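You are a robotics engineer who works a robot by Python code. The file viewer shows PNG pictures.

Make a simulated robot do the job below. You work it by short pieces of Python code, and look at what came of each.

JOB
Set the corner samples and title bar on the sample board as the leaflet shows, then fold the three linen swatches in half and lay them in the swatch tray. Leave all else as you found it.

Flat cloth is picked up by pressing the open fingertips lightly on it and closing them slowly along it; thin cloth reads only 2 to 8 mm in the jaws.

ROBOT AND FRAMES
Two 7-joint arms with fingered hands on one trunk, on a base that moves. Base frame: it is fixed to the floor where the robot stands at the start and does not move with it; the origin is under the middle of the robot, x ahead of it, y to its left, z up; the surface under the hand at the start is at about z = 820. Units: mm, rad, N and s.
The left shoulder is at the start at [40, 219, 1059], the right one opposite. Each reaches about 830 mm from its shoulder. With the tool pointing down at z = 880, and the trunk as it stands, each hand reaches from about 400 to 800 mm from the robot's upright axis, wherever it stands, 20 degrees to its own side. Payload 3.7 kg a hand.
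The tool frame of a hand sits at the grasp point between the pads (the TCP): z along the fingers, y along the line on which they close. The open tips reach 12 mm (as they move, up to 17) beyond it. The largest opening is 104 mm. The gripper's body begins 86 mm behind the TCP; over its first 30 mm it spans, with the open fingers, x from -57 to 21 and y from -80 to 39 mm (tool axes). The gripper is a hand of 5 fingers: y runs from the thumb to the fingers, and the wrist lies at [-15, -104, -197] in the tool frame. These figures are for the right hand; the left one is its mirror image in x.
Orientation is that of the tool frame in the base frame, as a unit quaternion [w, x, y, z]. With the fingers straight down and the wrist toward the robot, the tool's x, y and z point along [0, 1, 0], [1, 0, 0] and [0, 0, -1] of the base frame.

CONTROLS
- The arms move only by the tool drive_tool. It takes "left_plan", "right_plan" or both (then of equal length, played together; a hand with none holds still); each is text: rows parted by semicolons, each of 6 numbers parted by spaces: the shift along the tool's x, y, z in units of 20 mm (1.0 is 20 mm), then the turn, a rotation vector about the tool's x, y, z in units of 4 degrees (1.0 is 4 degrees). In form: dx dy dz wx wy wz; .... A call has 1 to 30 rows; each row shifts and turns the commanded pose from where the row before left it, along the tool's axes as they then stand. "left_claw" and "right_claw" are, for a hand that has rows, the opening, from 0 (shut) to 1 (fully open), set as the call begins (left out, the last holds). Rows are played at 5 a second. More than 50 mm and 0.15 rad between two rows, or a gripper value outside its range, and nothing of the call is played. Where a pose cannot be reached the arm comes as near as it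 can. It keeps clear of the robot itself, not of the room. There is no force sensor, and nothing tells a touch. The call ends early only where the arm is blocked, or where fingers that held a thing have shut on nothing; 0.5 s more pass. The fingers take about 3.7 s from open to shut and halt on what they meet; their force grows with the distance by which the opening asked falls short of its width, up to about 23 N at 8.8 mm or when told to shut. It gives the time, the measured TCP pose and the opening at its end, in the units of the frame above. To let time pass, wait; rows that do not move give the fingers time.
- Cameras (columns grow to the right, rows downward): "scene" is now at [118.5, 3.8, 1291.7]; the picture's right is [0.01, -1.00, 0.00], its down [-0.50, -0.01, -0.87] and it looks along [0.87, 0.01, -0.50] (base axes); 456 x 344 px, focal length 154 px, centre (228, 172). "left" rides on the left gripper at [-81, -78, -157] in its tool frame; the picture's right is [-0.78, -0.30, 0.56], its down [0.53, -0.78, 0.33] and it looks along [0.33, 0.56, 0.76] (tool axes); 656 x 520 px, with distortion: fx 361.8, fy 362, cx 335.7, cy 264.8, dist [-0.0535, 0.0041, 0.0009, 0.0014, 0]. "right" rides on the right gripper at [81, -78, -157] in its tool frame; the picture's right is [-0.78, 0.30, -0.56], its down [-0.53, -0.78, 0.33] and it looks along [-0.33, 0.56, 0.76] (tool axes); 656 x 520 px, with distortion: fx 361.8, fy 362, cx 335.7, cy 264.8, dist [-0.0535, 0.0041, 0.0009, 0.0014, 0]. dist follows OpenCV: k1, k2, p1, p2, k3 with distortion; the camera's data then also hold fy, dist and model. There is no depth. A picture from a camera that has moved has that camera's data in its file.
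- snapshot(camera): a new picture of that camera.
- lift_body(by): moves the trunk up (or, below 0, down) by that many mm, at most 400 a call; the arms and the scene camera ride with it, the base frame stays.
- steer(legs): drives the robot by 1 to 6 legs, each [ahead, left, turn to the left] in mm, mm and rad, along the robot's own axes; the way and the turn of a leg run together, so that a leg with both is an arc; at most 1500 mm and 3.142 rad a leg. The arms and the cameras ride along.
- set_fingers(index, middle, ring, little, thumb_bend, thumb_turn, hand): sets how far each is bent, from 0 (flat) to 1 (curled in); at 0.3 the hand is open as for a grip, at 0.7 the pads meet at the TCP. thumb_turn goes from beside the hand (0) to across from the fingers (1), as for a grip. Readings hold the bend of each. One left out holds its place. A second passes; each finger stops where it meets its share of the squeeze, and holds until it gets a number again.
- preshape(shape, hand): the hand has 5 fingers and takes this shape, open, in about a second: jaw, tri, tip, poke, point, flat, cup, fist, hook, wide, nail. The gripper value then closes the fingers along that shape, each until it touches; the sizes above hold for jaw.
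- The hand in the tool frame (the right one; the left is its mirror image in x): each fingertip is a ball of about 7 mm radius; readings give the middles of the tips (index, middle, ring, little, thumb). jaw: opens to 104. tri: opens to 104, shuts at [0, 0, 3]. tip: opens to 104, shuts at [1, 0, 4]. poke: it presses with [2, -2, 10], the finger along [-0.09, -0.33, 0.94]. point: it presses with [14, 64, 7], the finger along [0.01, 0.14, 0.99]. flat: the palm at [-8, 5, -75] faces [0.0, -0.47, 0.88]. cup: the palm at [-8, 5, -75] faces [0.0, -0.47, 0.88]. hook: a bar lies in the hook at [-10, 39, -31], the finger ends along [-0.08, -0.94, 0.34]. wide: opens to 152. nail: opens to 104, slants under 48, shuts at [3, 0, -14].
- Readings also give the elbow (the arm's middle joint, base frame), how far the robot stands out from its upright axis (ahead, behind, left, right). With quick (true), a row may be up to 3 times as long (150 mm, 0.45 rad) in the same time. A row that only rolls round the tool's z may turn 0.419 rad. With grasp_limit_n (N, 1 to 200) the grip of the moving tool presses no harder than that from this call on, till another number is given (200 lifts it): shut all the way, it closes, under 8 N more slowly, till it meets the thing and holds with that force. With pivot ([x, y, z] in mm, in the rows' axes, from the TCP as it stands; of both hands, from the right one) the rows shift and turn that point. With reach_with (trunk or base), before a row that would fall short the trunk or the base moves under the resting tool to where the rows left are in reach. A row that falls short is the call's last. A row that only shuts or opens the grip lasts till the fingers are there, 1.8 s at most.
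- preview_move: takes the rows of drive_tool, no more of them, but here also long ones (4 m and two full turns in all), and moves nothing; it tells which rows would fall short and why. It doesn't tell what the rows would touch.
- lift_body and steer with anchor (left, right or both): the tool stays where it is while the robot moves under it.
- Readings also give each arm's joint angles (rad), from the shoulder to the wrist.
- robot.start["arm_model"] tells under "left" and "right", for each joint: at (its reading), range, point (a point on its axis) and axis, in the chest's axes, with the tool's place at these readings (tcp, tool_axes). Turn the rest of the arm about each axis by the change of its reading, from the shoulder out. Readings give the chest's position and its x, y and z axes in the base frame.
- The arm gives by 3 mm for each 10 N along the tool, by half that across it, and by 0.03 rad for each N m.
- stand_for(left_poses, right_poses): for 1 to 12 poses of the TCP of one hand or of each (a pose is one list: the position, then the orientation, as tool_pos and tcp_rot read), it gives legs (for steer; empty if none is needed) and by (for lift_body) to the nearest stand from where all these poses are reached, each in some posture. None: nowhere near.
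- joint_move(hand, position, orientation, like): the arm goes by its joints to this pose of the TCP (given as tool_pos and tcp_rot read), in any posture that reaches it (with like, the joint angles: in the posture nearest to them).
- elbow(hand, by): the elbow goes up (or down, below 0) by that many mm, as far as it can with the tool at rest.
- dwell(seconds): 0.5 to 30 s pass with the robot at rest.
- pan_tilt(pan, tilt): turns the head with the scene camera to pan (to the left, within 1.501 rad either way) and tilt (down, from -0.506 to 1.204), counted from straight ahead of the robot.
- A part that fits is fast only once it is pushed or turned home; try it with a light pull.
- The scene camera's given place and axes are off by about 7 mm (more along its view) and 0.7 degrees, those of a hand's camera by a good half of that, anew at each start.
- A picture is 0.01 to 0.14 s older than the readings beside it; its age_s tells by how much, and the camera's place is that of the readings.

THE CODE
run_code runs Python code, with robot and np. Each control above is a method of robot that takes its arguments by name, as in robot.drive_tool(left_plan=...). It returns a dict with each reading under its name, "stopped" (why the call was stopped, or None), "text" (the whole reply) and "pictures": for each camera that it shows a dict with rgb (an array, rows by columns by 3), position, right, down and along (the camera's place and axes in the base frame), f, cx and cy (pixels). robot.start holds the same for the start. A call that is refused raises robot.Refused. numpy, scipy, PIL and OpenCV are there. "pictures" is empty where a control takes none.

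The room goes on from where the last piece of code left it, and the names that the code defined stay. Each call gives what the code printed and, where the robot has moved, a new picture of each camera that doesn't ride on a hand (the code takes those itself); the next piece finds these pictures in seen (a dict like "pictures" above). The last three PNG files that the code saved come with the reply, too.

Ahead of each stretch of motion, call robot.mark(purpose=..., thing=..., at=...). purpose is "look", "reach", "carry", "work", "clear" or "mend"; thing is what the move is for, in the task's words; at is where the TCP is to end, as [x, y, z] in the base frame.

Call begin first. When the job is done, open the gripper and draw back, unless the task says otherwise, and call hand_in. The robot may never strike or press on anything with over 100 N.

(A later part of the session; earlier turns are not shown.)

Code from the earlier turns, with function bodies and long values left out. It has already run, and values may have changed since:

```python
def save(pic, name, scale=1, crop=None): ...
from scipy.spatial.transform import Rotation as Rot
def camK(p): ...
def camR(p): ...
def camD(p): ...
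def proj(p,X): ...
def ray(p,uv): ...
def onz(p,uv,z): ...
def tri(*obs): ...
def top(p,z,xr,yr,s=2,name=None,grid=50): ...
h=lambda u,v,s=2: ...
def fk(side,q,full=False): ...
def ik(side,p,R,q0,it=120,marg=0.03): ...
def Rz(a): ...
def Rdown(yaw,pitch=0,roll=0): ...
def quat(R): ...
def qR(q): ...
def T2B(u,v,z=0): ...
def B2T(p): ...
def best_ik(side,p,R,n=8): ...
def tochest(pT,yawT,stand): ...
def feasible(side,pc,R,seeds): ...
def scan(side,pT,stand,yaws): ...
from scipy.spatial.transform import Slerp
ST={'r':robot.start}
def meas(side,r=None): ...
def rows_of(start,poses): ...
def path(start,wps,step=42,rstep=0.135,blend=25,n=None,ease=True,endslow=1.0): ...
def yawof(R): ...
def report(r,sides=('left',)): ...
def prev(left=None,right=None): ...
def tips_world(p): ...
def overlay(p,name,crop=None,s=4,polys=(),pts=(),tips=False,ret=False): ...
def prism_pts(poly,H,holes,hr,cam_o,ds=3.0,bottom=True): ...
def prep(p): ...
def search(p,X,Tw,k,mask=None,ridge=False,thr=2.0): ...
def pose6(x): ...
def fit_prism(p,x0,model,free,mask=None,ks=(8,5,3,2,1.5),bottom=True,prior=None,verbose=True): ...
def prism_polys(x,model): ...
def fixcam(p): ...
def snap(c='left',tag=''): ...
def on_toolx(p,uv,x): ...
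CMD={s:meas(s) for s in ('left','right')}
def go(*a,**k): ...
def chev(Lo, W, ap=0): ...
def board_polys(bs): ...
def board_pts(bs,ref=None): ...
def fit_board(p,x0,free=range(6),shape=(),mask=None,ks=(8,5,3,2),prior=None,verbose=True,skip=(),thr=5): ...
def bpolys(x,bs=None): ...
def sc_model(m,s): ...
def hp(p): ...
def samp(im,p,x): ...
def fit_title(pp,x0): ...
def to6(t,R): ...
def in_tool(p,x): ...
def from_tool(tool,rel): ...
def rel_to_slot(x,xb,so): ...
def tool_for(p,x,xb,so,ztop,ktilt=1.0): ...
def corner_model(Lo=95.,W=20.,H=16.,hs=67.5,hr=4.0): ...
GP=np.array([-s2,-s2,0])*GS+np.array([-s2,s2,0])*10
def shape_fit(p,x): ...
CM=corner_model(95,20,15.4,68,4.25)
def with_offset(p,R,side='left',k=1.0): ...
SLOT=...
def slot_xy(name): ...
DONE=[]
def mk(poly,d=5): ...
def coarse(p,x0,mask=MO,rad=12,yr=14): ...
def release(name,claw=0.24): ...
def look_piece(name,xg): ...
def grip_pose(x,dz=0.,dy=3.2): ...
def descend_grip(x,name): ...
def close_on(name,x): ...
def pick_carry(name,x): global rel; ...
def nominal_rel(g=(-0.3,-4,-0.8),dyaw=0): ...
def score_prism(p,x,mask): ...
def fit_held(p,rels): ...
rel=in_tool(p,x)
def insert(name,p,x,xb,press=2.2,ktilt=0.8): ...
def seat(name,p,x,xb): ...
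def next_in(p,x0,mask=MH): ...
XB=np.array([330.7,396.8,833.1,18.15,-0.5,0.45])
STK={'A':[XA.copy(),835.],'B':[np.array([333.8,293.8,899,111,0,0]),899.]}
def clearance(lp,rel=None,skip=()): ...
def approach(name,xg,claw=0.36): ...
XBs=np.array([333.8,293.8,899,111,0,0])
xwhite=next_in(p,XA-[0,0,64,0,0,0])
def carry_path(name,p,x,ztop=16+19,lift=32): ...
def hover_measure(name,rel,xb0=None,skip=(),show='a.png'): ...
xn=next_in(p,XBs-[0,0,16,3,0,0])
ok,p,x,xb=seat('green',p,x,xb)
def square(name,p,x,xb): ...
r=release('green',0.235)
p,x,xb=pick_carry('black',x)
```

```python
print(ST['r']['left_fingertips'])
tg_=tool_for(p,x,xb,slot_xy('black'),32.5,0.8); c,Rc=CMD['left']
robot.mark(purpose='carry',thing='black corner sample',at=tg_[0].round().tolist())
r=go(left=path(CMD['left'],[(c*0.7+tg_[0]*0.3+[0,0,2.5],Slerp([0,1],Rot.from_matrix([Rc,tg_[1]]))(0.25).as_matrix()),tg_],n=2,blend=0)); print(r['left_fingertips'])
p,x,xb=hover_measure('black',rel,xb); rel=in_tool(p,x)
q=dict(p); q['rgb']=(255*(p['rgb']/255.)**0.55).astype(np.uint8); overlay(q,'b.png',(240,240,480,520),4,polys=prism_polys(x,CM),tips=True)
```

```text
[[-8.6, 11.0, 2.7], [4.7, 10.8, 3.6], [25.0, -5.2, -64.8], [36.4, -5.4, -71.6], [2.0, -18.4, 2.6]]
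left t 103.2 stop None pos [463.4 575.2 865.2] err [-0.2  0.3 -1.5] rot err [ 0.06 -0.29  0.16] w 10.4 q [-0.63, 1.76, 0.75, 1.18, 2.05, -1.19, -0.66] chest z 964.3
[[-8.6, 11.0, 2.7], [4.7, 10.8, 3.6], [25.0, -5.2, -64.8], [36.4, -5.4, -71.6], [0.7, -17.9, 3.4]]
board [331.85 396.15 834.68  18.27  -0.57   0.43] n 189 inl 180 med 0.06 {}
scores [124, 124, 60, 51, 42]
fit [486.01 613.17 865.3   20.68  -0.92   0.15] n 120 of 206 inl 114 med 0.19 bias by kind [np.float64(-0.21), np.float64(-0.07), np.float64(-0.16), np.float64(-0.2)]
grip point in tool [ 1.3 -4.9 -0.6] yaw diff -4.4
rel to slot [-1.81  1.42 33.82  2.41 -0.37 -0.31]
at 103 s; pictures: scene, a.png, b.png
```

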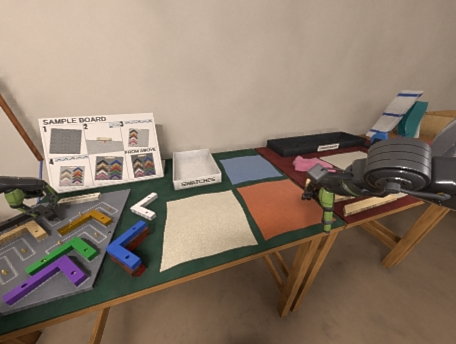

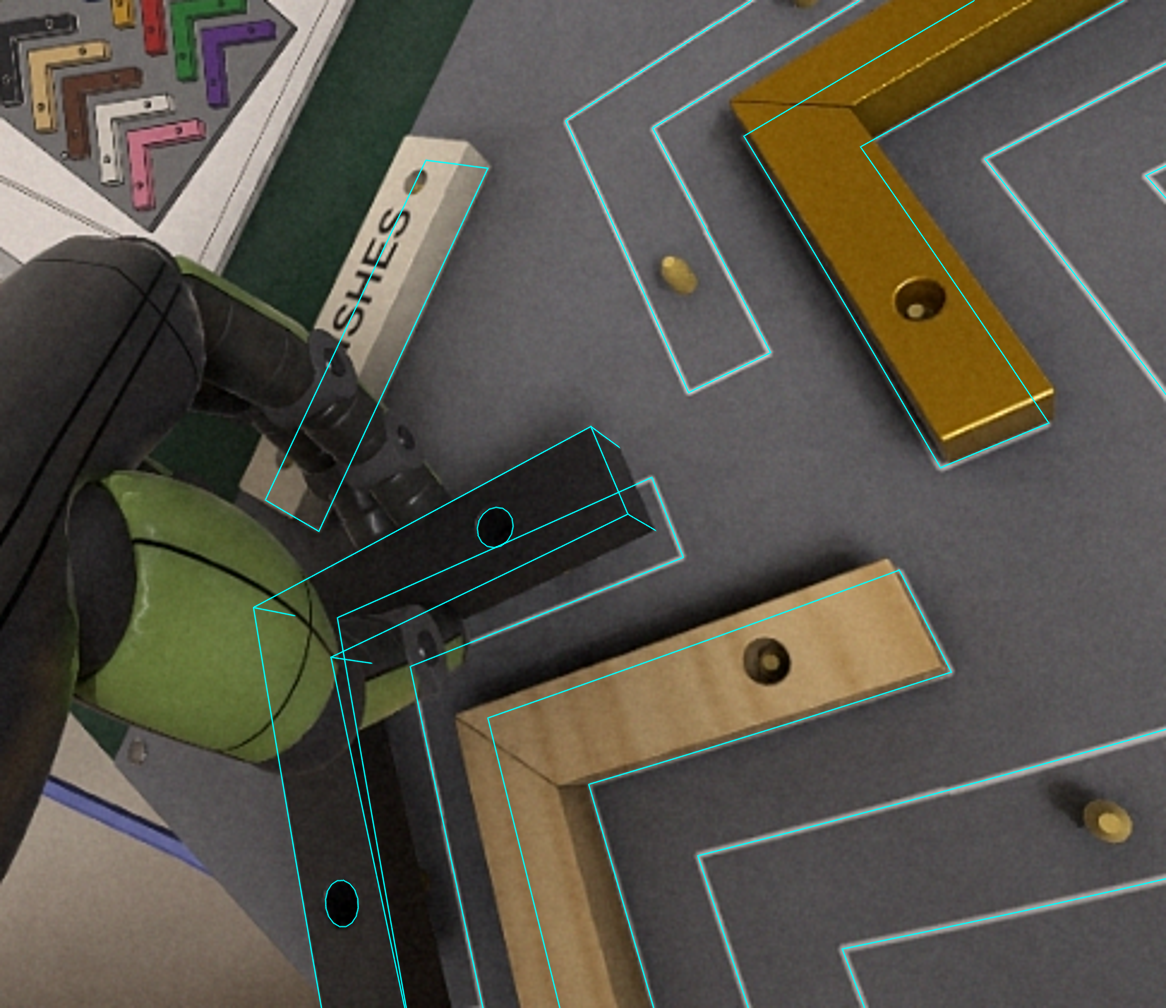

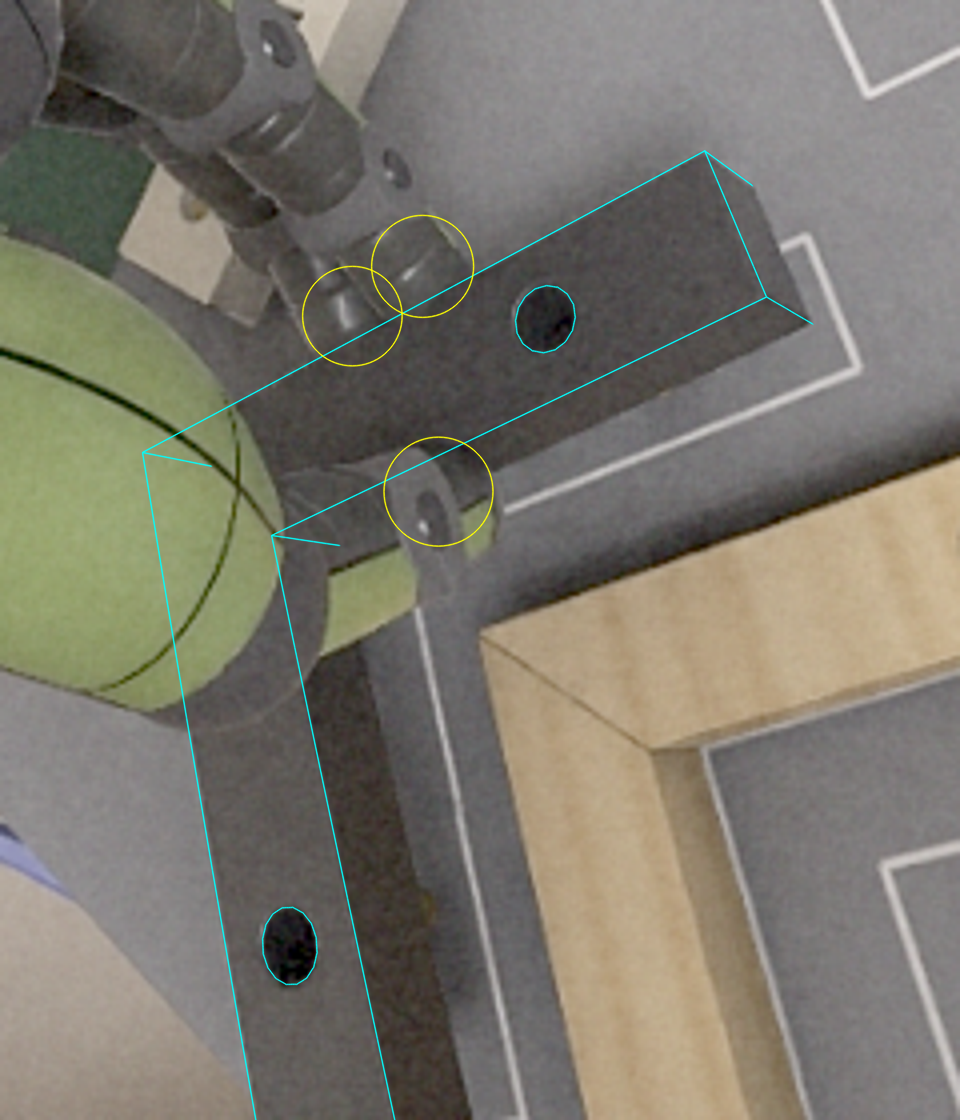

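```python
def seat(name,p,x,xb):
    rel=in_tool(p,x); r=insert(name,p,x,xb)
    p,x,xb=hover_measure(name,rel,xb,skip=[SLOT[name]]); e=rel_to_slot(x,xb,slot_xy(name))
    t,R=pose6(e); hs=[np.r_[hh,0] for hh in CM[2]]; off=[(R@hh+t-hh) for hh in hs]; print('hole offsets',np.round(off,1).tolist())
    ok=all(np.hypot(*o[:2])<2.0 and o[2]<17.6 for o in off) and e[2]<17
    print('SEATED' if ok else 'NOT SEATED'); return ok,p,x,xb
ok,p,x,xb=seat('black',p,x,xb)
```

```text
left t 104.6 stop None pos [465.8 573.3 853.3] err [ 1.7 -1.6  6.6] rot err [-0.29 -0.55  0.09] w 10.8 q [-0.68, 1.77, 0.74, 1.15, 2.11, -1.18, -0.73] chest z 964.5
board [331.96 396.23 834.62  18.31  -0.59   0.44] n 152 inl 145 med 0.07 {}
scores [122, 53, 43, 43, 35]
fit [484.47 612.77 846.29  26.3   -4.93  10.23] n 129 of 200 inl 116 med 0.16 bias by kind [np.float64(-0.09), np.float64(0.07), np.float64(-0.07), np.float64(-0.24)]
grip point in tool [ 0.8 -4.4 -1.6] yaw diff 3.7
rel to slot [-3.28  1.53 14.92  8.08 -4.4   9.71]
hole offsets [[-8.2, -6.7, 21.1], [4.3, -5.5, 27.3]]
NOT SEATED
at 105 s; pictures: scene, a.png
```

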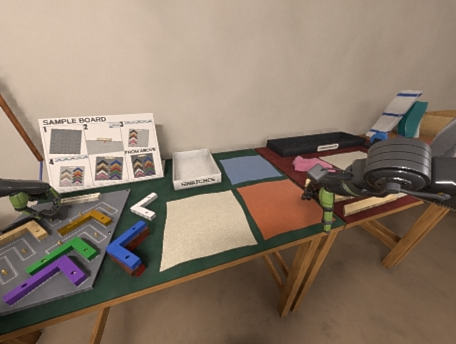

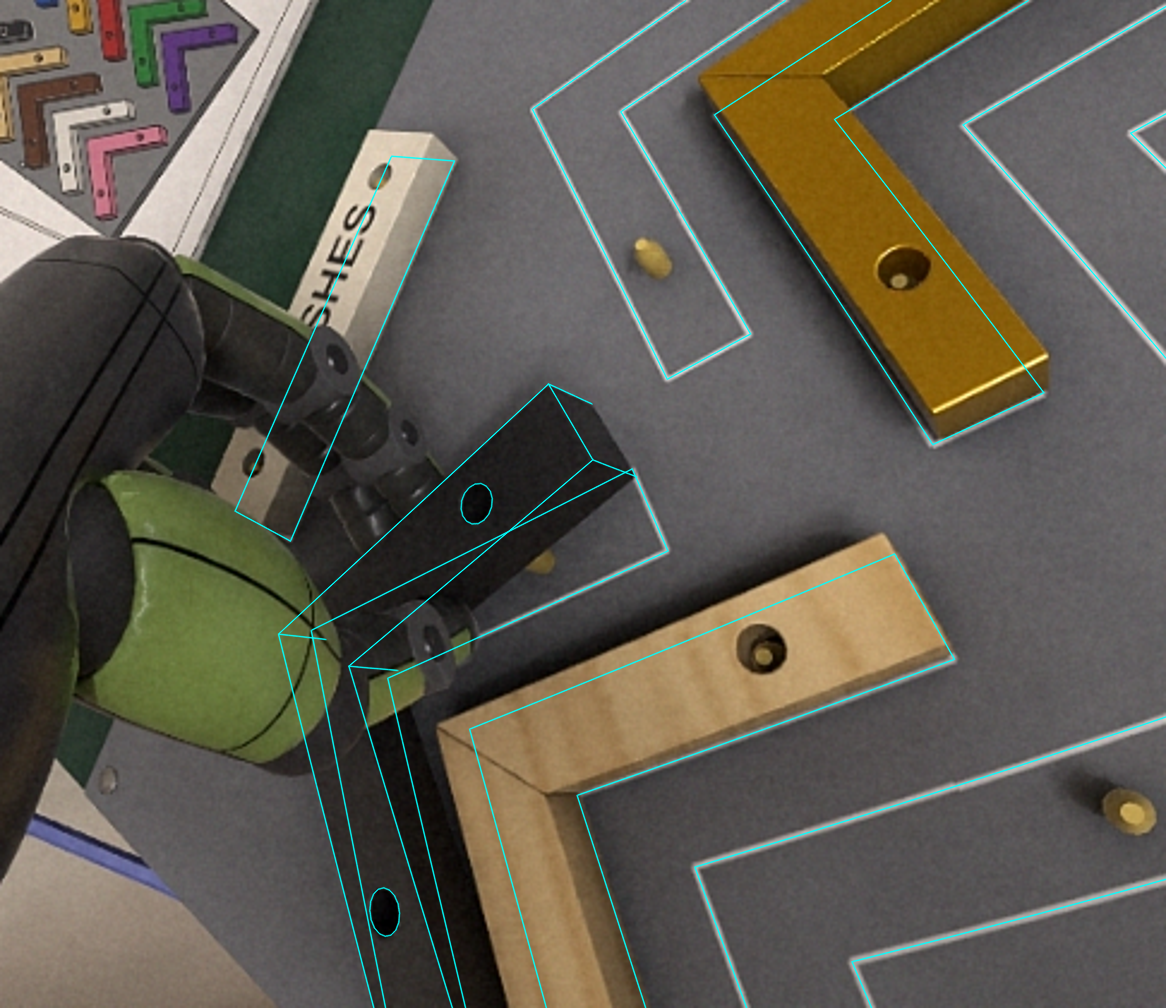

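```python
print(ST['r']['left_fingertips'])
rel=in_tool(p,x); c,Rc=CMD['left']
robot.mark(purpose='mend',thing='black corner sample',at=(c+[0,0,26]).round().tolist())
r=go(left=[(c+[0,0,8],Rc),(c+[0,0,18],Rc),(c+[0,0,26],Rc)]); print(r['left_fingertips'])
p,x,xb=hover_measure('black',rel,xb); rel=in_tool(p,x)
print('tilt in hand',np.degrees(Rot.from_matrix(rel[1]@nominal_rel()[1].T).as_rotvec()).round(1))
```

```text
[[-8.6, 10.7, 4.3], [4.7, 10.8, 3.6], [25.0, -5.2, -64.8], [36.4, -5.4, -71.6], [-2.3, -18.3, 2.7]]
left t 105.6 stop None pos [464.1 574.6 870.7] err [-0.  -0.3 -2. ] rot err [-0.29 -0.14  0.09] w 12.5 q [-0.65, 1.79, 0.75, 1.13, 2.11, -1.22, -0.72] chest z 964.4
[[-7.8, 12.6, 4.5], [15.7, 9.9, 3.9], [25.0, -5.2, -64.8], [36.4, -5.4, -71.6], [0.9, -18.1, 3.2]]
board [332.02 396.29 834.63  18.29  -0.56   0.46] n 204 inl 194 med 0.06 {}
scores [127, 127, 79, 65, 64]
fit [483.13 618.39 869.25  28.61  -0.97   3.49] n 128 of 200 inl 122 med 0.2 bias by kind [np.float64(-0.26), np.float64(-0.02), np.float64(-0.18), np.float64(-0.16)]
grip point in tool [ 4.  -4.5 -1.2] yaw diff 6.0
rel to slot [-3.11  7.1  37.91 10.34 -0.5   2.94]
tilt in hand [ 1.5 -3.3 -6.1]
at 106 s; pictures: scene, a.png
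```

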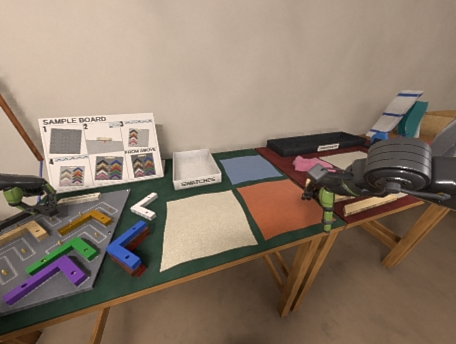

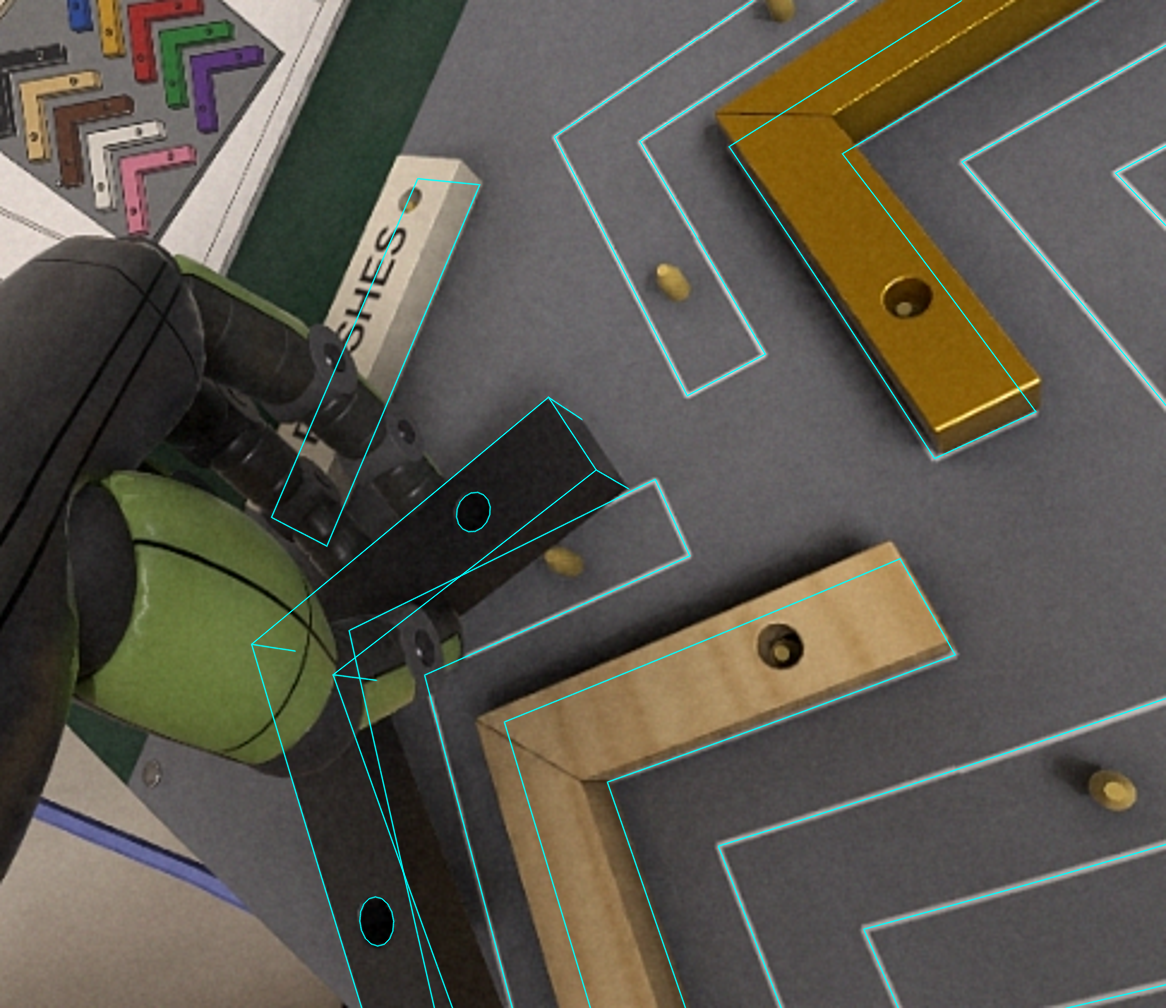

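```python
p,x,xb=hover_measure('black',rel,xb,show=None); rel=in_tool(p,x)
r=robot.dwell(seconds=1.0); ST['r']=r; print(r['time_s'],r['left_fingertips'],r['left_bend'],r['left_gripper_width'])
p,x,xb=hover_measure('black',rel,xb,show=None); rel=in_tool(p,x)
r=robot.dwell(seconds=0.6); ST['r']=r; print(r['time_s'],r['left_fingertips'],r['left_bend'],r['left_gripper_width'])
p,x,xb=hover_measure('black',rel,xb); rel=in_tool(p,x)
```

```text
board [332.02 396.29 834.64  18.29  -0.56   0.46] n 204 inl 193 med 0.06 {}
scores [123, 123, 123, 72, 56]
fit [483.18 618.35 869.28  28.49  -1.15   3.45] n 129 of 200 inl 120 med 0.2 bias by kind [np.float64(-0.24), np.float64(0.03), np.float64(-0.2), np.float64(-0.23)]
grip point in tool [ 4.  -4.5 -1.3] yaw diff 5.9
rel to slot [-3.08  7.05 37.95 10.22 -0.69  2.89]
106.6 [[-9.7, 11.8, 3.7], [12.0, 9.6, 3.9], [25.0, -5.2, -64.8], [36.4, -5.4, -71.6], [0.9, -18.1, 3.2]] [0.67, 0.68, 1.0, 1.0, 0.62, 1.0] 11.4
board [331.94 396.23 834.75  18.28  -0.57   0.46] n 201 inl 192 med 0.06 {}
scores [126, 126, 126, 126, 60]
fit [485.01 616.48 867.88  25.4   -1.4    4.13] n 124 of 206 inl 119 med 0.17 bias by kind [np.float64(-0.22), np.float64(-0.02), np.float64(-0.12), np.float64(-0.18)]
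grip point in tool [ 3.2 -4.5 -0.7] yaw diff 2.8
rel to slot [-1.83  4.75 36.45  7.15 -0.88  3.61]
107.2 [[-9.7, 11.8, 3.7], [12.0, 9.6, 3.9], [25.0, -5.2, -64.8], [36.4, -5.4, -71.6], [0.9, -18.1, 3.2]] [0.67, 0.68, 1.0, 1.0, 0.62, 1.0] 11.4
board [331.98 396.29 834.78  18.29  -0.57   0.46] n 201 inl 194 med 0.05 {}
scores [125, 125, 125, 125, 59]
fit [484.91 616.64 867.71  25.45  -1.44   4.38] n 129 of 200 inl 118 med 0.22 bias by kind [np.float64(-0.2), np.float64(-0.01), np.float64(-0.19), np.float64(-0.2)]
grip point in tool [ 3.3 -4.6 -0.7] yaw diff 2.9
rel to slot [-1.93  4.89 36.24  7.2  -0.93  3.85]
at 107 s; pictures: scene, a.png
```

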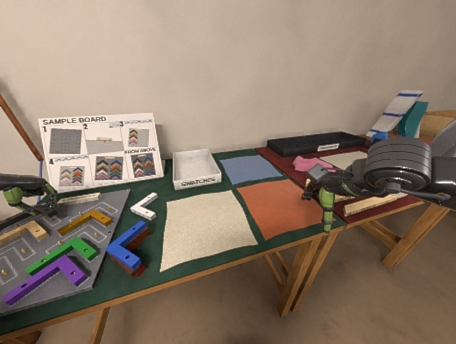

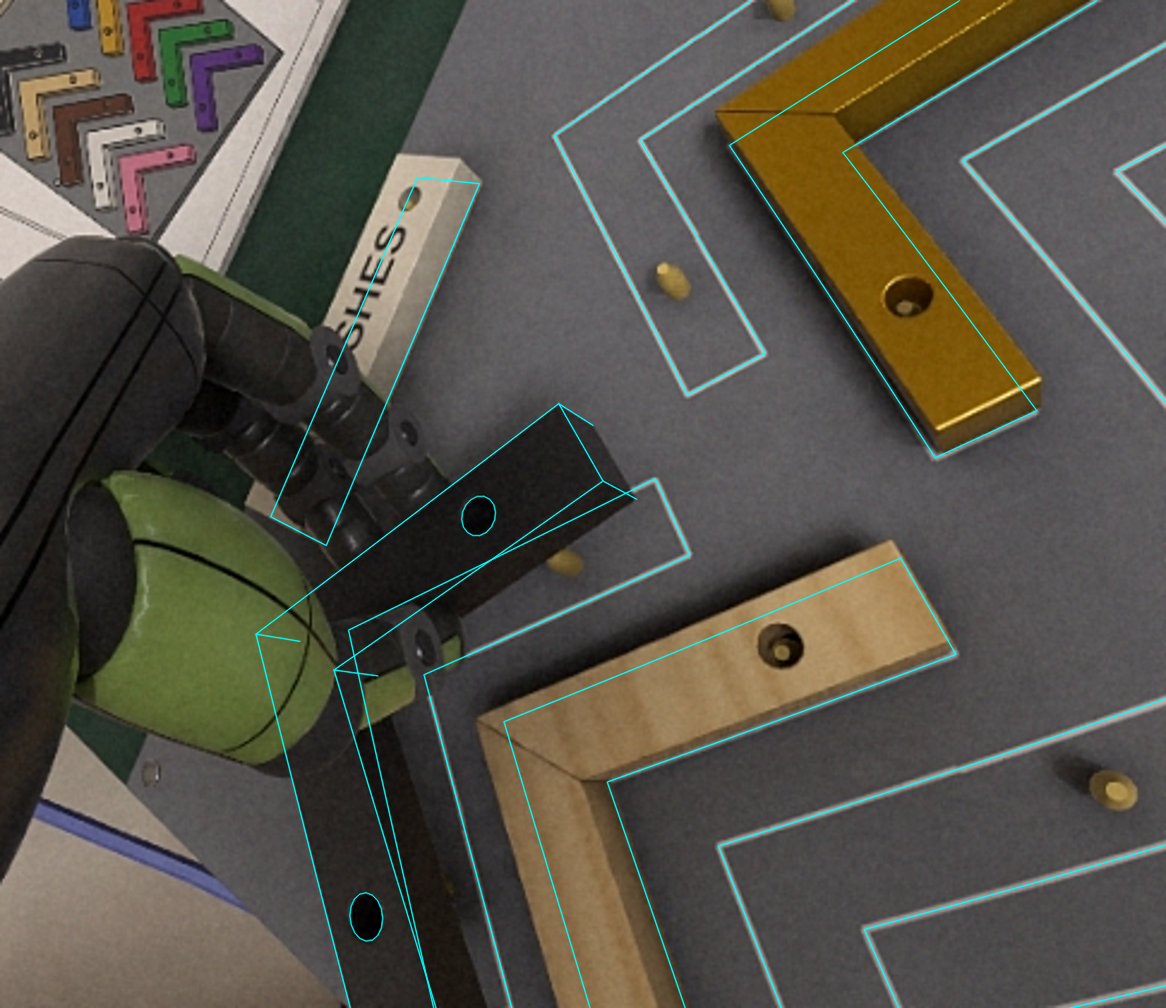

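```python
def hole_off(name,x,xb):
    e=rel_to_slot(x,xb,slot_xy(name)); t,R=pose6(e); hs=[np.r_[hh,-16] for hh in CM[2]]
    off=np.array([(R@hh+t-[hh[0],hh[1],0]) for hh in hs]); print('hole mouths off pins',off.round(1).tolist()); return off
def align(name,p,x,xb,ztop=31):
    rel=in_tool(p,x); tg_=tool_for(p,x,xb,slot_xy(name),ztop,0.9)
    r=go(left=path(CMD['left'],[tg_],n=2)); print(r['left_fingertips'][:2],r['left_fingertips'][4])
    p,x,xb=hover_measure(name,rel,xb); return p,x,xb,hole_off(name,x,xb)
robot.mark(purpose='mend',thing='black corner sample',at=[463,577,846])
p,x,xb,off=align('black',p,x,xb)
if np.hypot(off[:,0],off[:,1]).max()<1.8: ok,p,x,xb=seat('black',p,x,xb)
```

```text
left t 107.9 stop None pos [462.3 573.4 862.8] err [-0.  -0.3 -2.1] rot err [-0.03  0.01  0.28] w 11.5 q [-0.65, 1.76, 0.76, 1.15, 2.13, -1.22, -0.87] chest z 964.4
[[-9.0, 11.2, 3.5], [12.0, 9.6, 3.9]] [0.9, -18.1, 3.2]
board [331.83 396.59 834.71  18.24  -0.55   0.42] n 218 inl 210 med 0.06 {}
scores [129, 129, 129, 129, 61]
fit [487.98 612.71 862.9   18.76  -0.39   0.77] n 128 of 200 inl 122 med 0.16 bias by kind [np.float64(-0.16), np.float64(-0.03), np.float64(-0.12), np.float64(-0.21)]
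grip point in tool [ 3.4 -4.5 -0.7] yaw diff 3.2
rel to slot [-0.26  0.08 31.29  0.52  0.16  0.34]
hole mouths off pins [[-0.7, -0.4, 15.7], [0.0, -0.4, 15.5]]
left t 109.4 stop None pos [462.7 573.1 845.9] err [ 0.5 -0.6 -1.4] rot err [-0.05 -0.24  0.37] w 10.6 q [-0.68, 1.74, 0.75, 1.17, 2.14, -1.18, -0.9] chest z 964.5
board [331.99 396.75 834.69  18.29  -0.56   0.44] n 181 inl 173 med 0.06 {}
scores [119, 119, 119, 119, 82]
fit [488.87 611.   846.74  16.2   -0.12   0.29] n 126 of 206 inl 118 med 0.2 bias by kind [np.float64(-0.17), np.float64(-0.19), np.float64(-0.08), np.float64(-0.16)]
grip point in tool [ 2.8 -5.3 -1.1] yaw diff 1.1
rel to slot [ 0.08 -1.93 15.23 -2.09  0.45 -0.13]
hole offsets [[1.6, 0.0, 15.4], [-1.4, 0.1, 14.8]]
SEATED
at 109 s; pictures: scene, a.png
```

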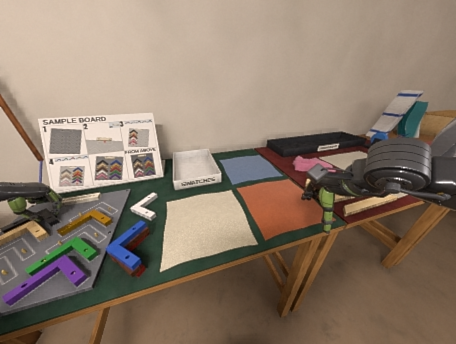

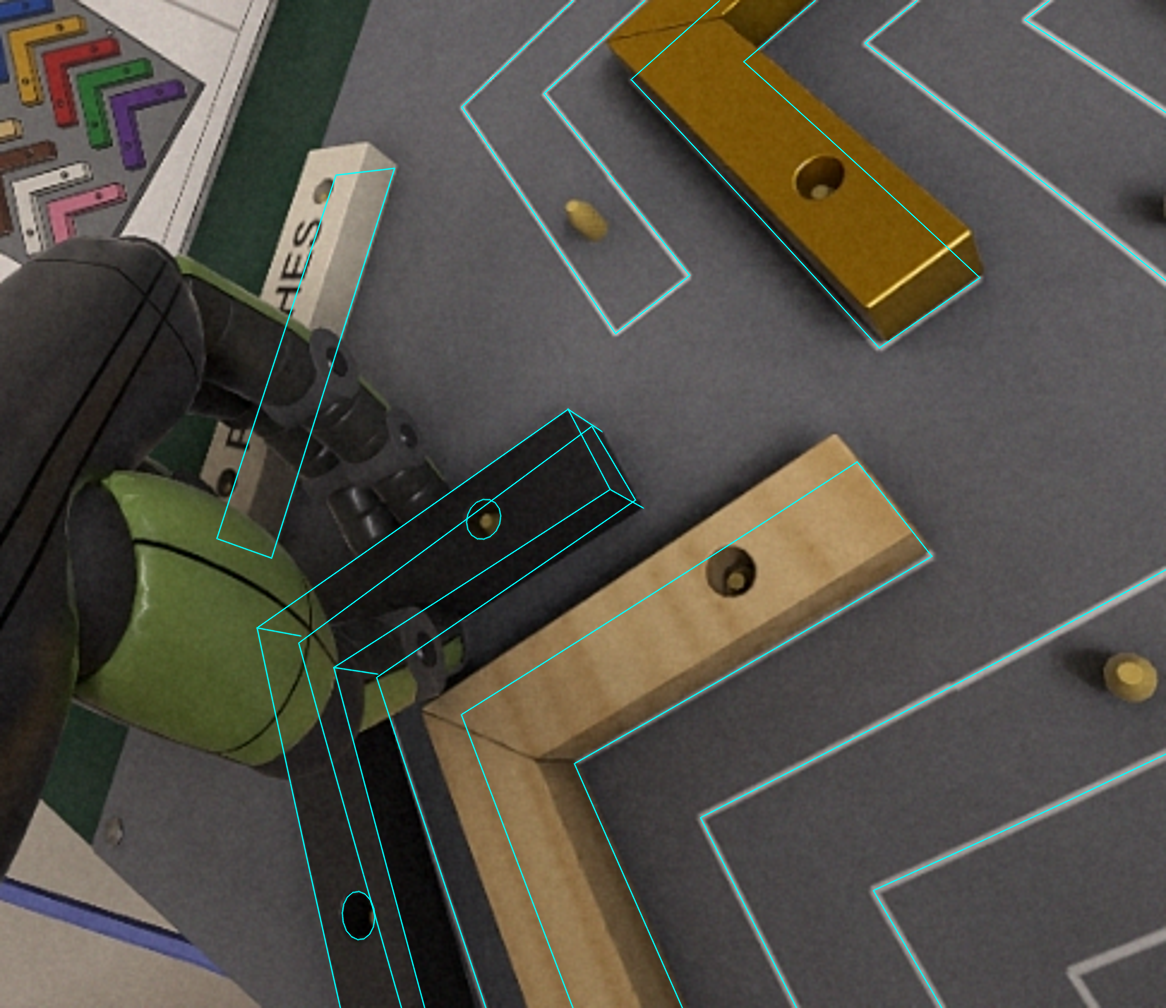

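```python
def release(name,claw=0.235,fit=None):
    c,Rc=CMD['left']; robot.mark(purpose='clear',thing=name+' corner sample',at=(c+[0,0,30]).round().tolist())
    lp=[(c,Rc)]
    if fit is not None:
        p,x,xb=fit; e=rel_to_slot(x,xb,slot_xy(name))
        if abs(e[3])>1.3: t_=tool_for(p,x,xb,slot_xy(name),e[2]+0.3,0); lp=[t_,t_]
    r=go(left=lp,lc=claw); DONE.append(name); return r
r=release('black',0.235,(p,x,xb)); print(r['left_fingertips'])
if r['left_gripper_width']<21: r=go(left=[CMD['left']])
p,x=approach('blue',np.array([333.7,295.5,866.5,108,0,0]))
```

```text
left t 110.3 stop None pos [463.1 574.1 845.5] err [ 0.2 -0.5 -2.1] rot err [-0.07 -0.15  0.19] w 26.2 q [-0.66, 1.73, 0.74, 1.19, 2.11, -1.16, -0.85] chest z 964.4
[[-9.0, 18.8, 4.4], [7.1, 19.9, 3.2], [24.8, -6.2, -61.1], [36.7, -8.9, -67.2], [0.8, -21.2, 2.8]]
lift 40 {'A': np.float64(87.9), 'B': np.float64(17.5)}
left t 114.3 stop None pos [370.2 269.4 894.6] err [ 1.3 -0.5 -1.9] rot err [ 0.14 -0.39  0.4 ] w 37.3 q [-0.57, 2.34, 0.92, 2.25, 1.68, -1.74, 2.27] chest z 963.4
coarse [333.2 295.  866.5 110.    0.    0. ]
fit [334.08 295.56 866.28 109.34  -0.5    0.92] n 158 of 206 inl 153 med 0.15 bias by kind [np.float64(-0.14), np.float64(-0.19), np.float64(-0.04), np.float64(0.05)]
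at 114 s; pictures: scene, b.png
```

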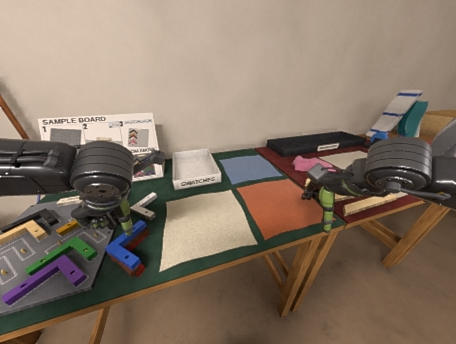

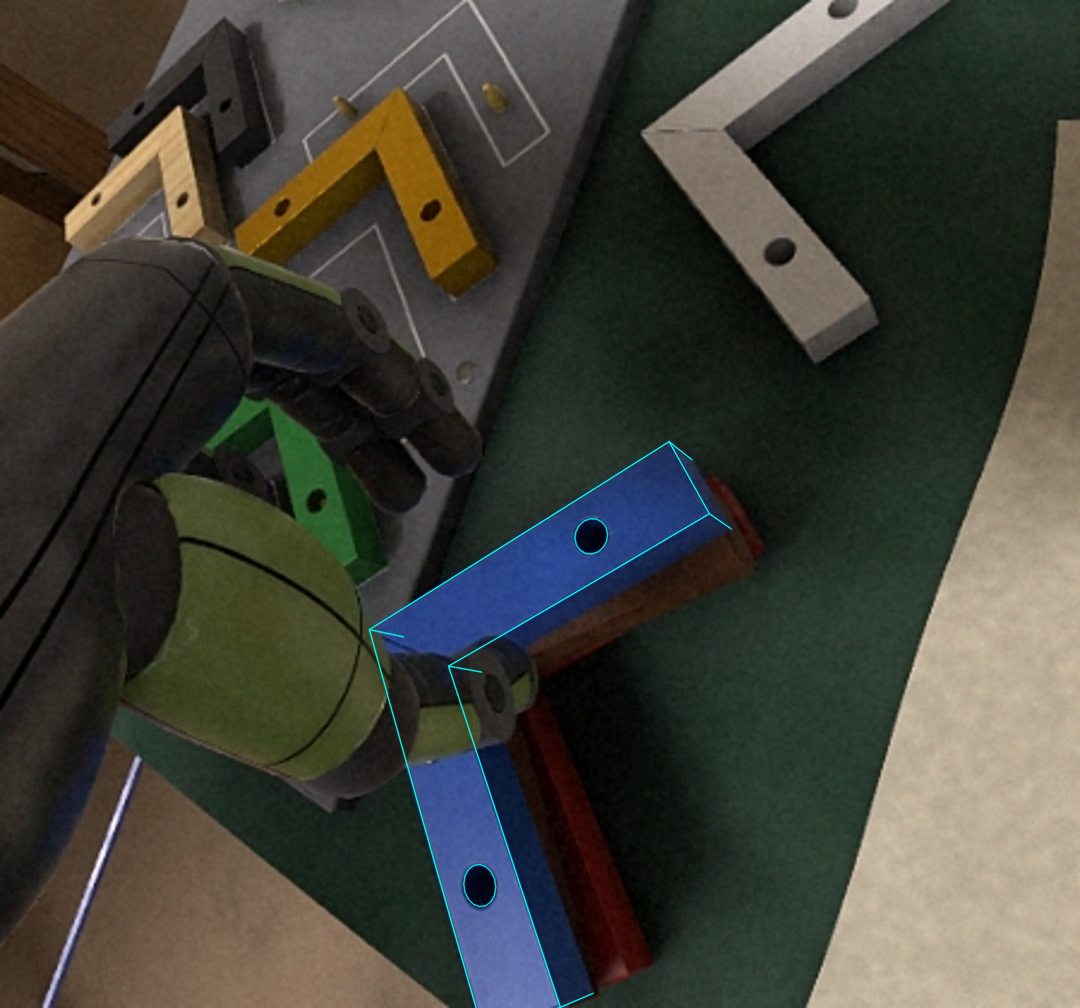

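```python
GL=12
def close_on(name,x):
    r=go(left=[CMD['left']],lc=0,grasp_limit_n=GL); print(r['left_fingertips'][:2],r['left_fingertips'][4])
    p=snap('left','held '+name); x=fit_held(p,[in_tool(p,x),nominal_rel()])
    return p,x,9<r['left_gripper_width']<21
def carry_path(name,p,x,ztop=16+19,lift=32):
    rel=in_tool(p,x); t,R=p['tool']; a,A=pose6(x); g=R.T@(a+A@GP-t)
    rn=nominal_rel((0.8,-3.3,-0.6)); tb,Rb=pose6(XB); so=slot_xy(name)
    Rt=Rb@rn[1].T; tt=tb+Rb@[*so,ztop]-Rt@rn[0]+[-0.2,0.5,2.3]
    c,Rc=CMD['left']; sl=Slerp([0,1],Rot.from_matrix([Rc,Rt])); own='A' if c[0]>460 else 'B'
    STK[own][1]=x[2]-16
    z1=max(c[2]+lift,tt[2]+18); best=None
    for f,bulge in ((0.4,0),(0.6,0),(0.8,0),(0.5,15),(0.5,30),(0.95,0)):
        mid=np.r_[((1-f)*c+f*tt)[:2],max(z1-4,tt[2]+20)]+T2B(0,bulge)
        w=[(np.r_[c[:2],z1],Rc),(mid,sl(f).as_matrix()),(tt+[0,0,16],Rt),(tt,Rt)]
        lp=path(CMD['left'],w,blend=22); cl=clearance(lp[2:],rn); m=min(cl.values(),default=99)
        if best is None or m>best[0]+1: best=(m,lp,f,bulge,cl)
        if m>17: break
    print('via',best[2:]); return best[1],tt,rel
p,x,xb=pick_carry('blue',x); print(ST['r']['left_fingertips'])
if xb is not None: hole_off('blue',x,xb)
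```

```text
left t 115.5 stop None pos [369.6 270.6 866. ] err [ 0.7 -0.6 -2.1] rot err [ 0.28 -0.3   0.01] w 37.3 q [-0.62, 2.35, 0.88, 2.29, 1.63, -1.7, 2.35] chest z 963.4
fit [333.75 295.66 866.42 109.36  -0.4    0.82] n 149 of 206 inl 137 med 0.17 bias by kind [np.float64(-0.17), np.float64(-0.14), np.float64(-0.02), np.float64(0.13)]
grip point in tool [ 0.2 -2.9 -1.1] yaw diff 0.0
left t 117.2 stop None pos [370.1 271.1 866. ] err [ 1.2 -0.1 -2.1] rot err [ 0.28 -0.3   0.01] w 15.4 q [-0.62, 2.34, 0.88, 2.29, 1.62, -1.7, 2.35] chest z 963.4
[[-7.6, 14.9, 4.0], [8.5, 15.9, 4.2]] [0.0, -14.6, 3.3]
scores [123, 123, 123, 66, 63]
fit [333.82 296.97 867.41 110.96   0.12   0.46] n 129 of 206 inl 109 med 0.16 bias by kind [np.float64(-0.07), np.float64(-0.34), np.float64(0.0), np.float64(0.12)]
grip point in tool [ 0.6 -1.2 -1.7] yaw diff 1.6
via (0.4, 0, {'A': np.float64(43.5), 'B': np.float64(30.2)})
left t 121.3 stop None pos [510.9 428.8 867.5] err [ 0.7 -0.1 -1.1] rot err [-0.09 -0.43  0.45] w 15.4 q [-0.81, 1.89, 0.9, 1.47, 2.01, -1.04, -0.36] chest z 964.2
board [330.33 396.64 833.18  18.24  -0.34   0.42] n 81 inl 80 med 0.11 {}
scores [143, 143, 143, 71, 71]
fit [537.49 465.9  869.05  20.48   0.17   0.11] n 129 of 206 inl 128 med 0.14 bias by kind [np.float64(-0.21), np.float64(-0.06), np.float64(-0.14), np.float64(-0.04)]
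grip point in tool [ 1.7 -1.2 -1.6] yaw diff 1.9
rel to slot [ 2.16  0.72 37.49  2.23  0.49 -0.33]
[[-7.6, 14.9, 4.0], [8.5, 15.9, 4.2], [26.3, -5.7, -64.9], [37.0, -6.3, -69.9], [0.0, -14.6, 3.3]]
hole mouths off pins [[0.7, -1.3, 21.5], [3.9, -1.3, 20.8]]
at 121 s; pictures: scene, a.png
```

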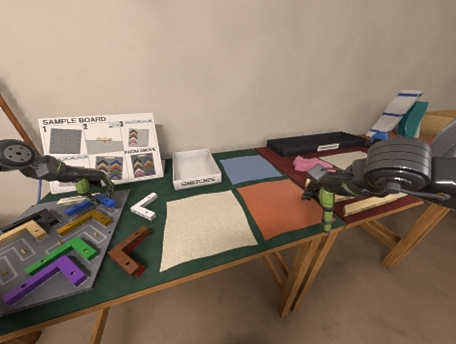

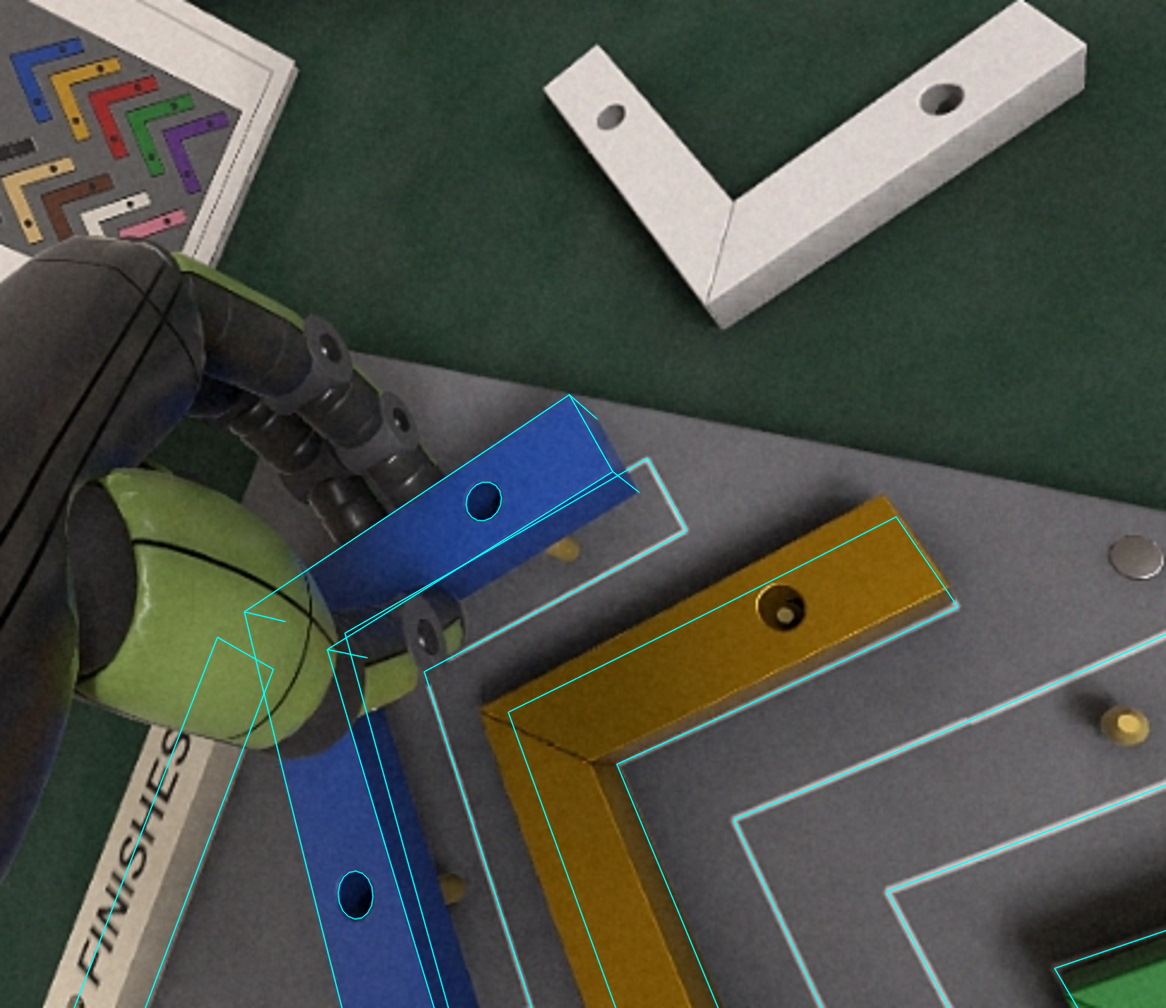

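```python
xn=next_in(p,xwhite); xn[2]=834.6
ok,p,x,xb=seat('blue',p,x,xb)
if ok:
    r=release('blue',0.235,(p,x,xb))
    if r['left_gripper_width']<21: r=go(left=[CMD['left']])
    p,x=approach('white',xn)
```

```text
fit [501.25 341.01 836.16 110.75   0.     0.  ] n 152 of 152 inl 152 med 0.1 bias by kind [np.float64(0.06), np.float64(0.12), np.float64(-0.09), np.float64(-0.07)]
left t 122.5 stop None pos [507.  428.  845.6] err [ 0.2 -0.4  0.3] rot err [-0.22 -0.23  0.42] w 13.2 q [-0.85, 1.87, 0.89, 1.48, 2.04, -1.01, -0.43] chest z 964.2
code12:41: RuntimeWarning: invalid value encountered in cast
  if mask is not None: ok&=~mask[np.clip(uv[:,1].round().astype(int),0,H-1),np.clip(uv[:,0].round().astype(int),0,W-1)]
board [330.4  397.   833.19  18.16  -0.32   0.4 ] n 44 inl 44 med 0.12 {}
scores [131, 131, 131, 131, 63]
fit [535.96 463.17 846.97  16.38  -0.35   0.36] n 128 of 206 inl 122 med 0.17 bias by kind [np.float64(-0.18), np.float64(-0.22), np.float64(-0.07), np.float64(0.06)]
grip point in tool [ 1.7 -1.4 -1.8] yaw diff 0.0
rel to slot [-0.16 -1.28 15.27 -1.78 -0.02 -0.02]
hole offsets [[1.1, 0.4, 15.2], [-1.4, 0.5, 15.3]]
SEATED
left t 123.4 stop None pos [508.  428.6 844.1] err [ 0.4 -0.2 -1.5] rot err [-0.32 -0.29  0.08] w 21.4 q [-0.84, 1.87, 0.88, 1.49, 2.02, -1.0, -0.39] chest z 964.2
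lift 40 {'A': np.float64(18.6), 'B': np.float64(87.7)}
left t 127.5 stop None pos [538.6 317.2 862.8] err [ 0.9  0.1 -1.8] rot err [-0.02 -0.11  0.02] w 37.8 q [-0.87, 2.5, 0.84, 1.61, 1.5, -1.53, 1.94] chest z 963.4
coarse [501.2 341.  834.6 110.7   0.    0. ]
fit [502.04 340.73 834.72 110.42  -0.32   0.74] n 160 of 206 inl 159 med 0.12 bias by kind [np.float64(-0.11), np.float64(-0.19), np.float64(-0.04), np.float64(0.01)]
at 128 s; pictures: scene, a.png, b.png
```

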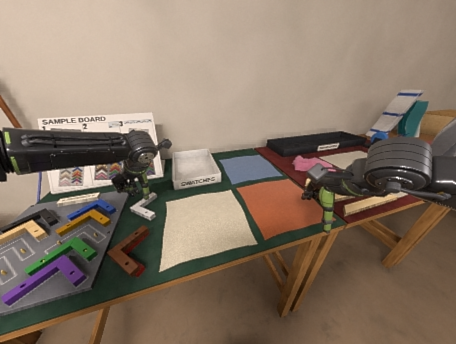

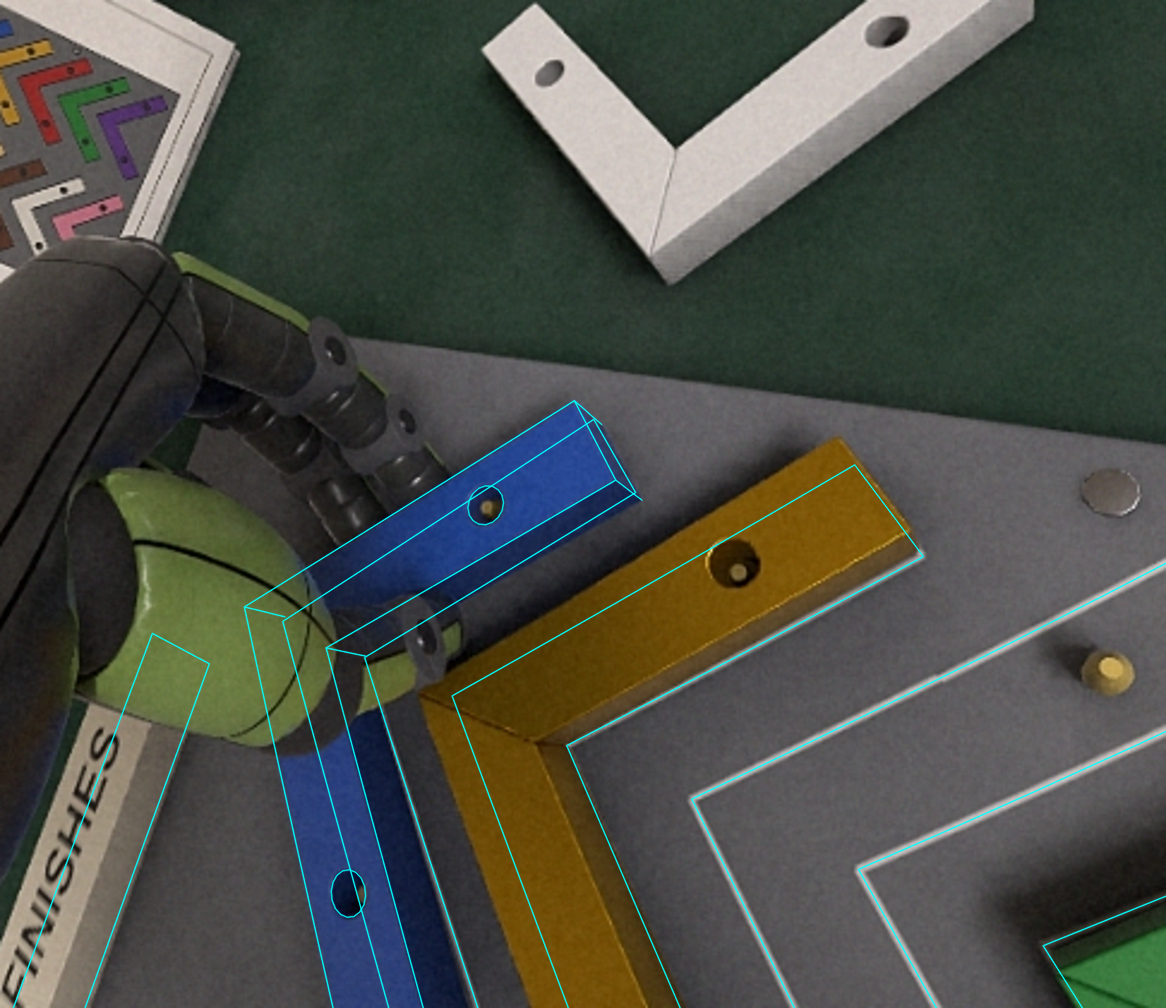

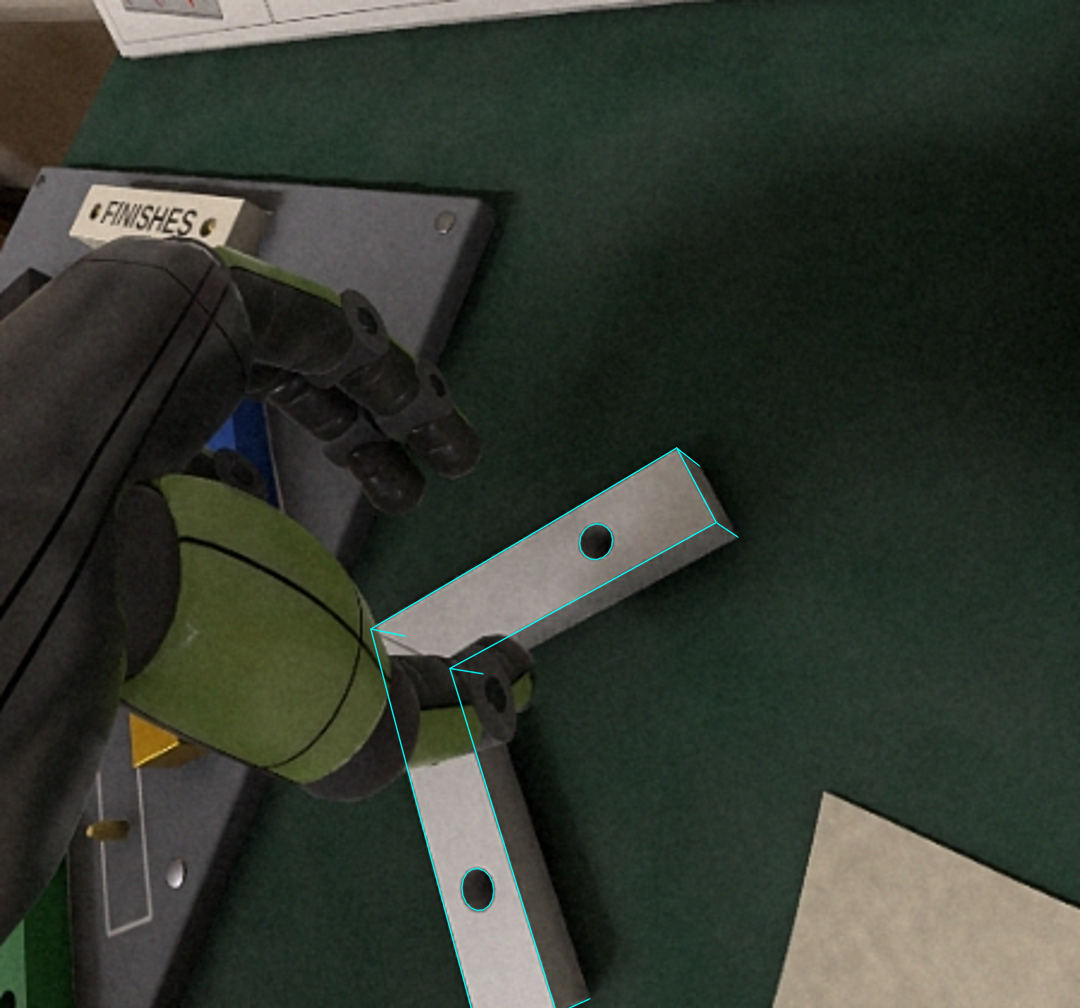

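```python
p,x,xb=pick_carry('white',x); print(ST['r']['left_fingertips'])
if xb is not None: hole_off('white',x,xb)
```

```text
left t 128.8 stop None pos [538.2 316.  835. ] err [ 0.6 -0.6 -1.5] rot err [-0.02 -0.11  0.34] w 37.8 q [-0.91, 2.5, 0.82, 1.64, 1.47, -1.49, 1.99] chest z 963.4
fit [501.96 341.11 834.83 110.43  -0.16   0.66] n 150 of 206 inl 147 med 0.12 bias by kind [np.float64(-0.13), np.float64(-0.18), np.float64(-0.02), np.float64(0.08)]
grip point in tool [ 0.4 -2.2 -0.3] yaw diff -0.3
left t 130.5 stop None pos [538.  317.1 834.9] err [ 0.4  0.5 -1.6] rot err [-0.02 -0.11  0.34] w 15.5 q [-0.91, 2.49, 0.82, 1.64, 1.47, -1.49, 1.99] chest z 963.4
[[-8.3, 12.7, 4.2], [8.6, 13.6, 3.2]] [-0.1, -17.3, 3.6]
scores [138, 138, 138, 138, 138]
fit [502.28 341.89 834.92 109.52  -0.04   1.33] n 128 of 206 inl 127 med 0.14 bias by kind [np.float64(-0.15), np.float64(-0.23), np.float64(-0.0), np.float64(0.11)]
grip point in tool [-0.  -3.  -0.9] yaw diff -1.2
via (0.4, 0, {'B': np.float64(29.3)})
left t 134.7 stop None pos [307.6 526.2 866.7] err [-0.  -0.5 -1.8] rot err [-0.05 -0.28  0.29] w 15.4 q [-0.27, 1.18, 1.08, 1.75, 1.63, -1.82, -0.48] chest z 965.1
board [331.88 396.65 833.69  17.98  -0.5    0.44] n 146 inl 144 med 0.08 {}
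scores [147, 147, 147, 147, 72]
fit [334.37 562.3  867.27  17.26  -0.2    0.61] n 128 of 206 inl 126 med 0.08 bias by kind [np.float64(-0.12), np.float64(-0.02), np.float64(-0.07), np.float64(0.01)]
grip point in tool [ 1.5 -3.1 -1.1] yaw diff -1.2
rel to slot [-0.74  0.49 35.36 -0.72  0.31  0.18]
[[-8.3, 12.7, 4.2], [8.6, 13.6, 3.2], [25.5, -5.1, -65.0], [36.4, -6.0, -70.6], [-0.1, -17.3, 3.6]]
hole mouths off pins [[-0.3, 1.3, 19.8], [-1.3, 1.3, 19.3]]
at 135 s; pictures: scene, a.png
```

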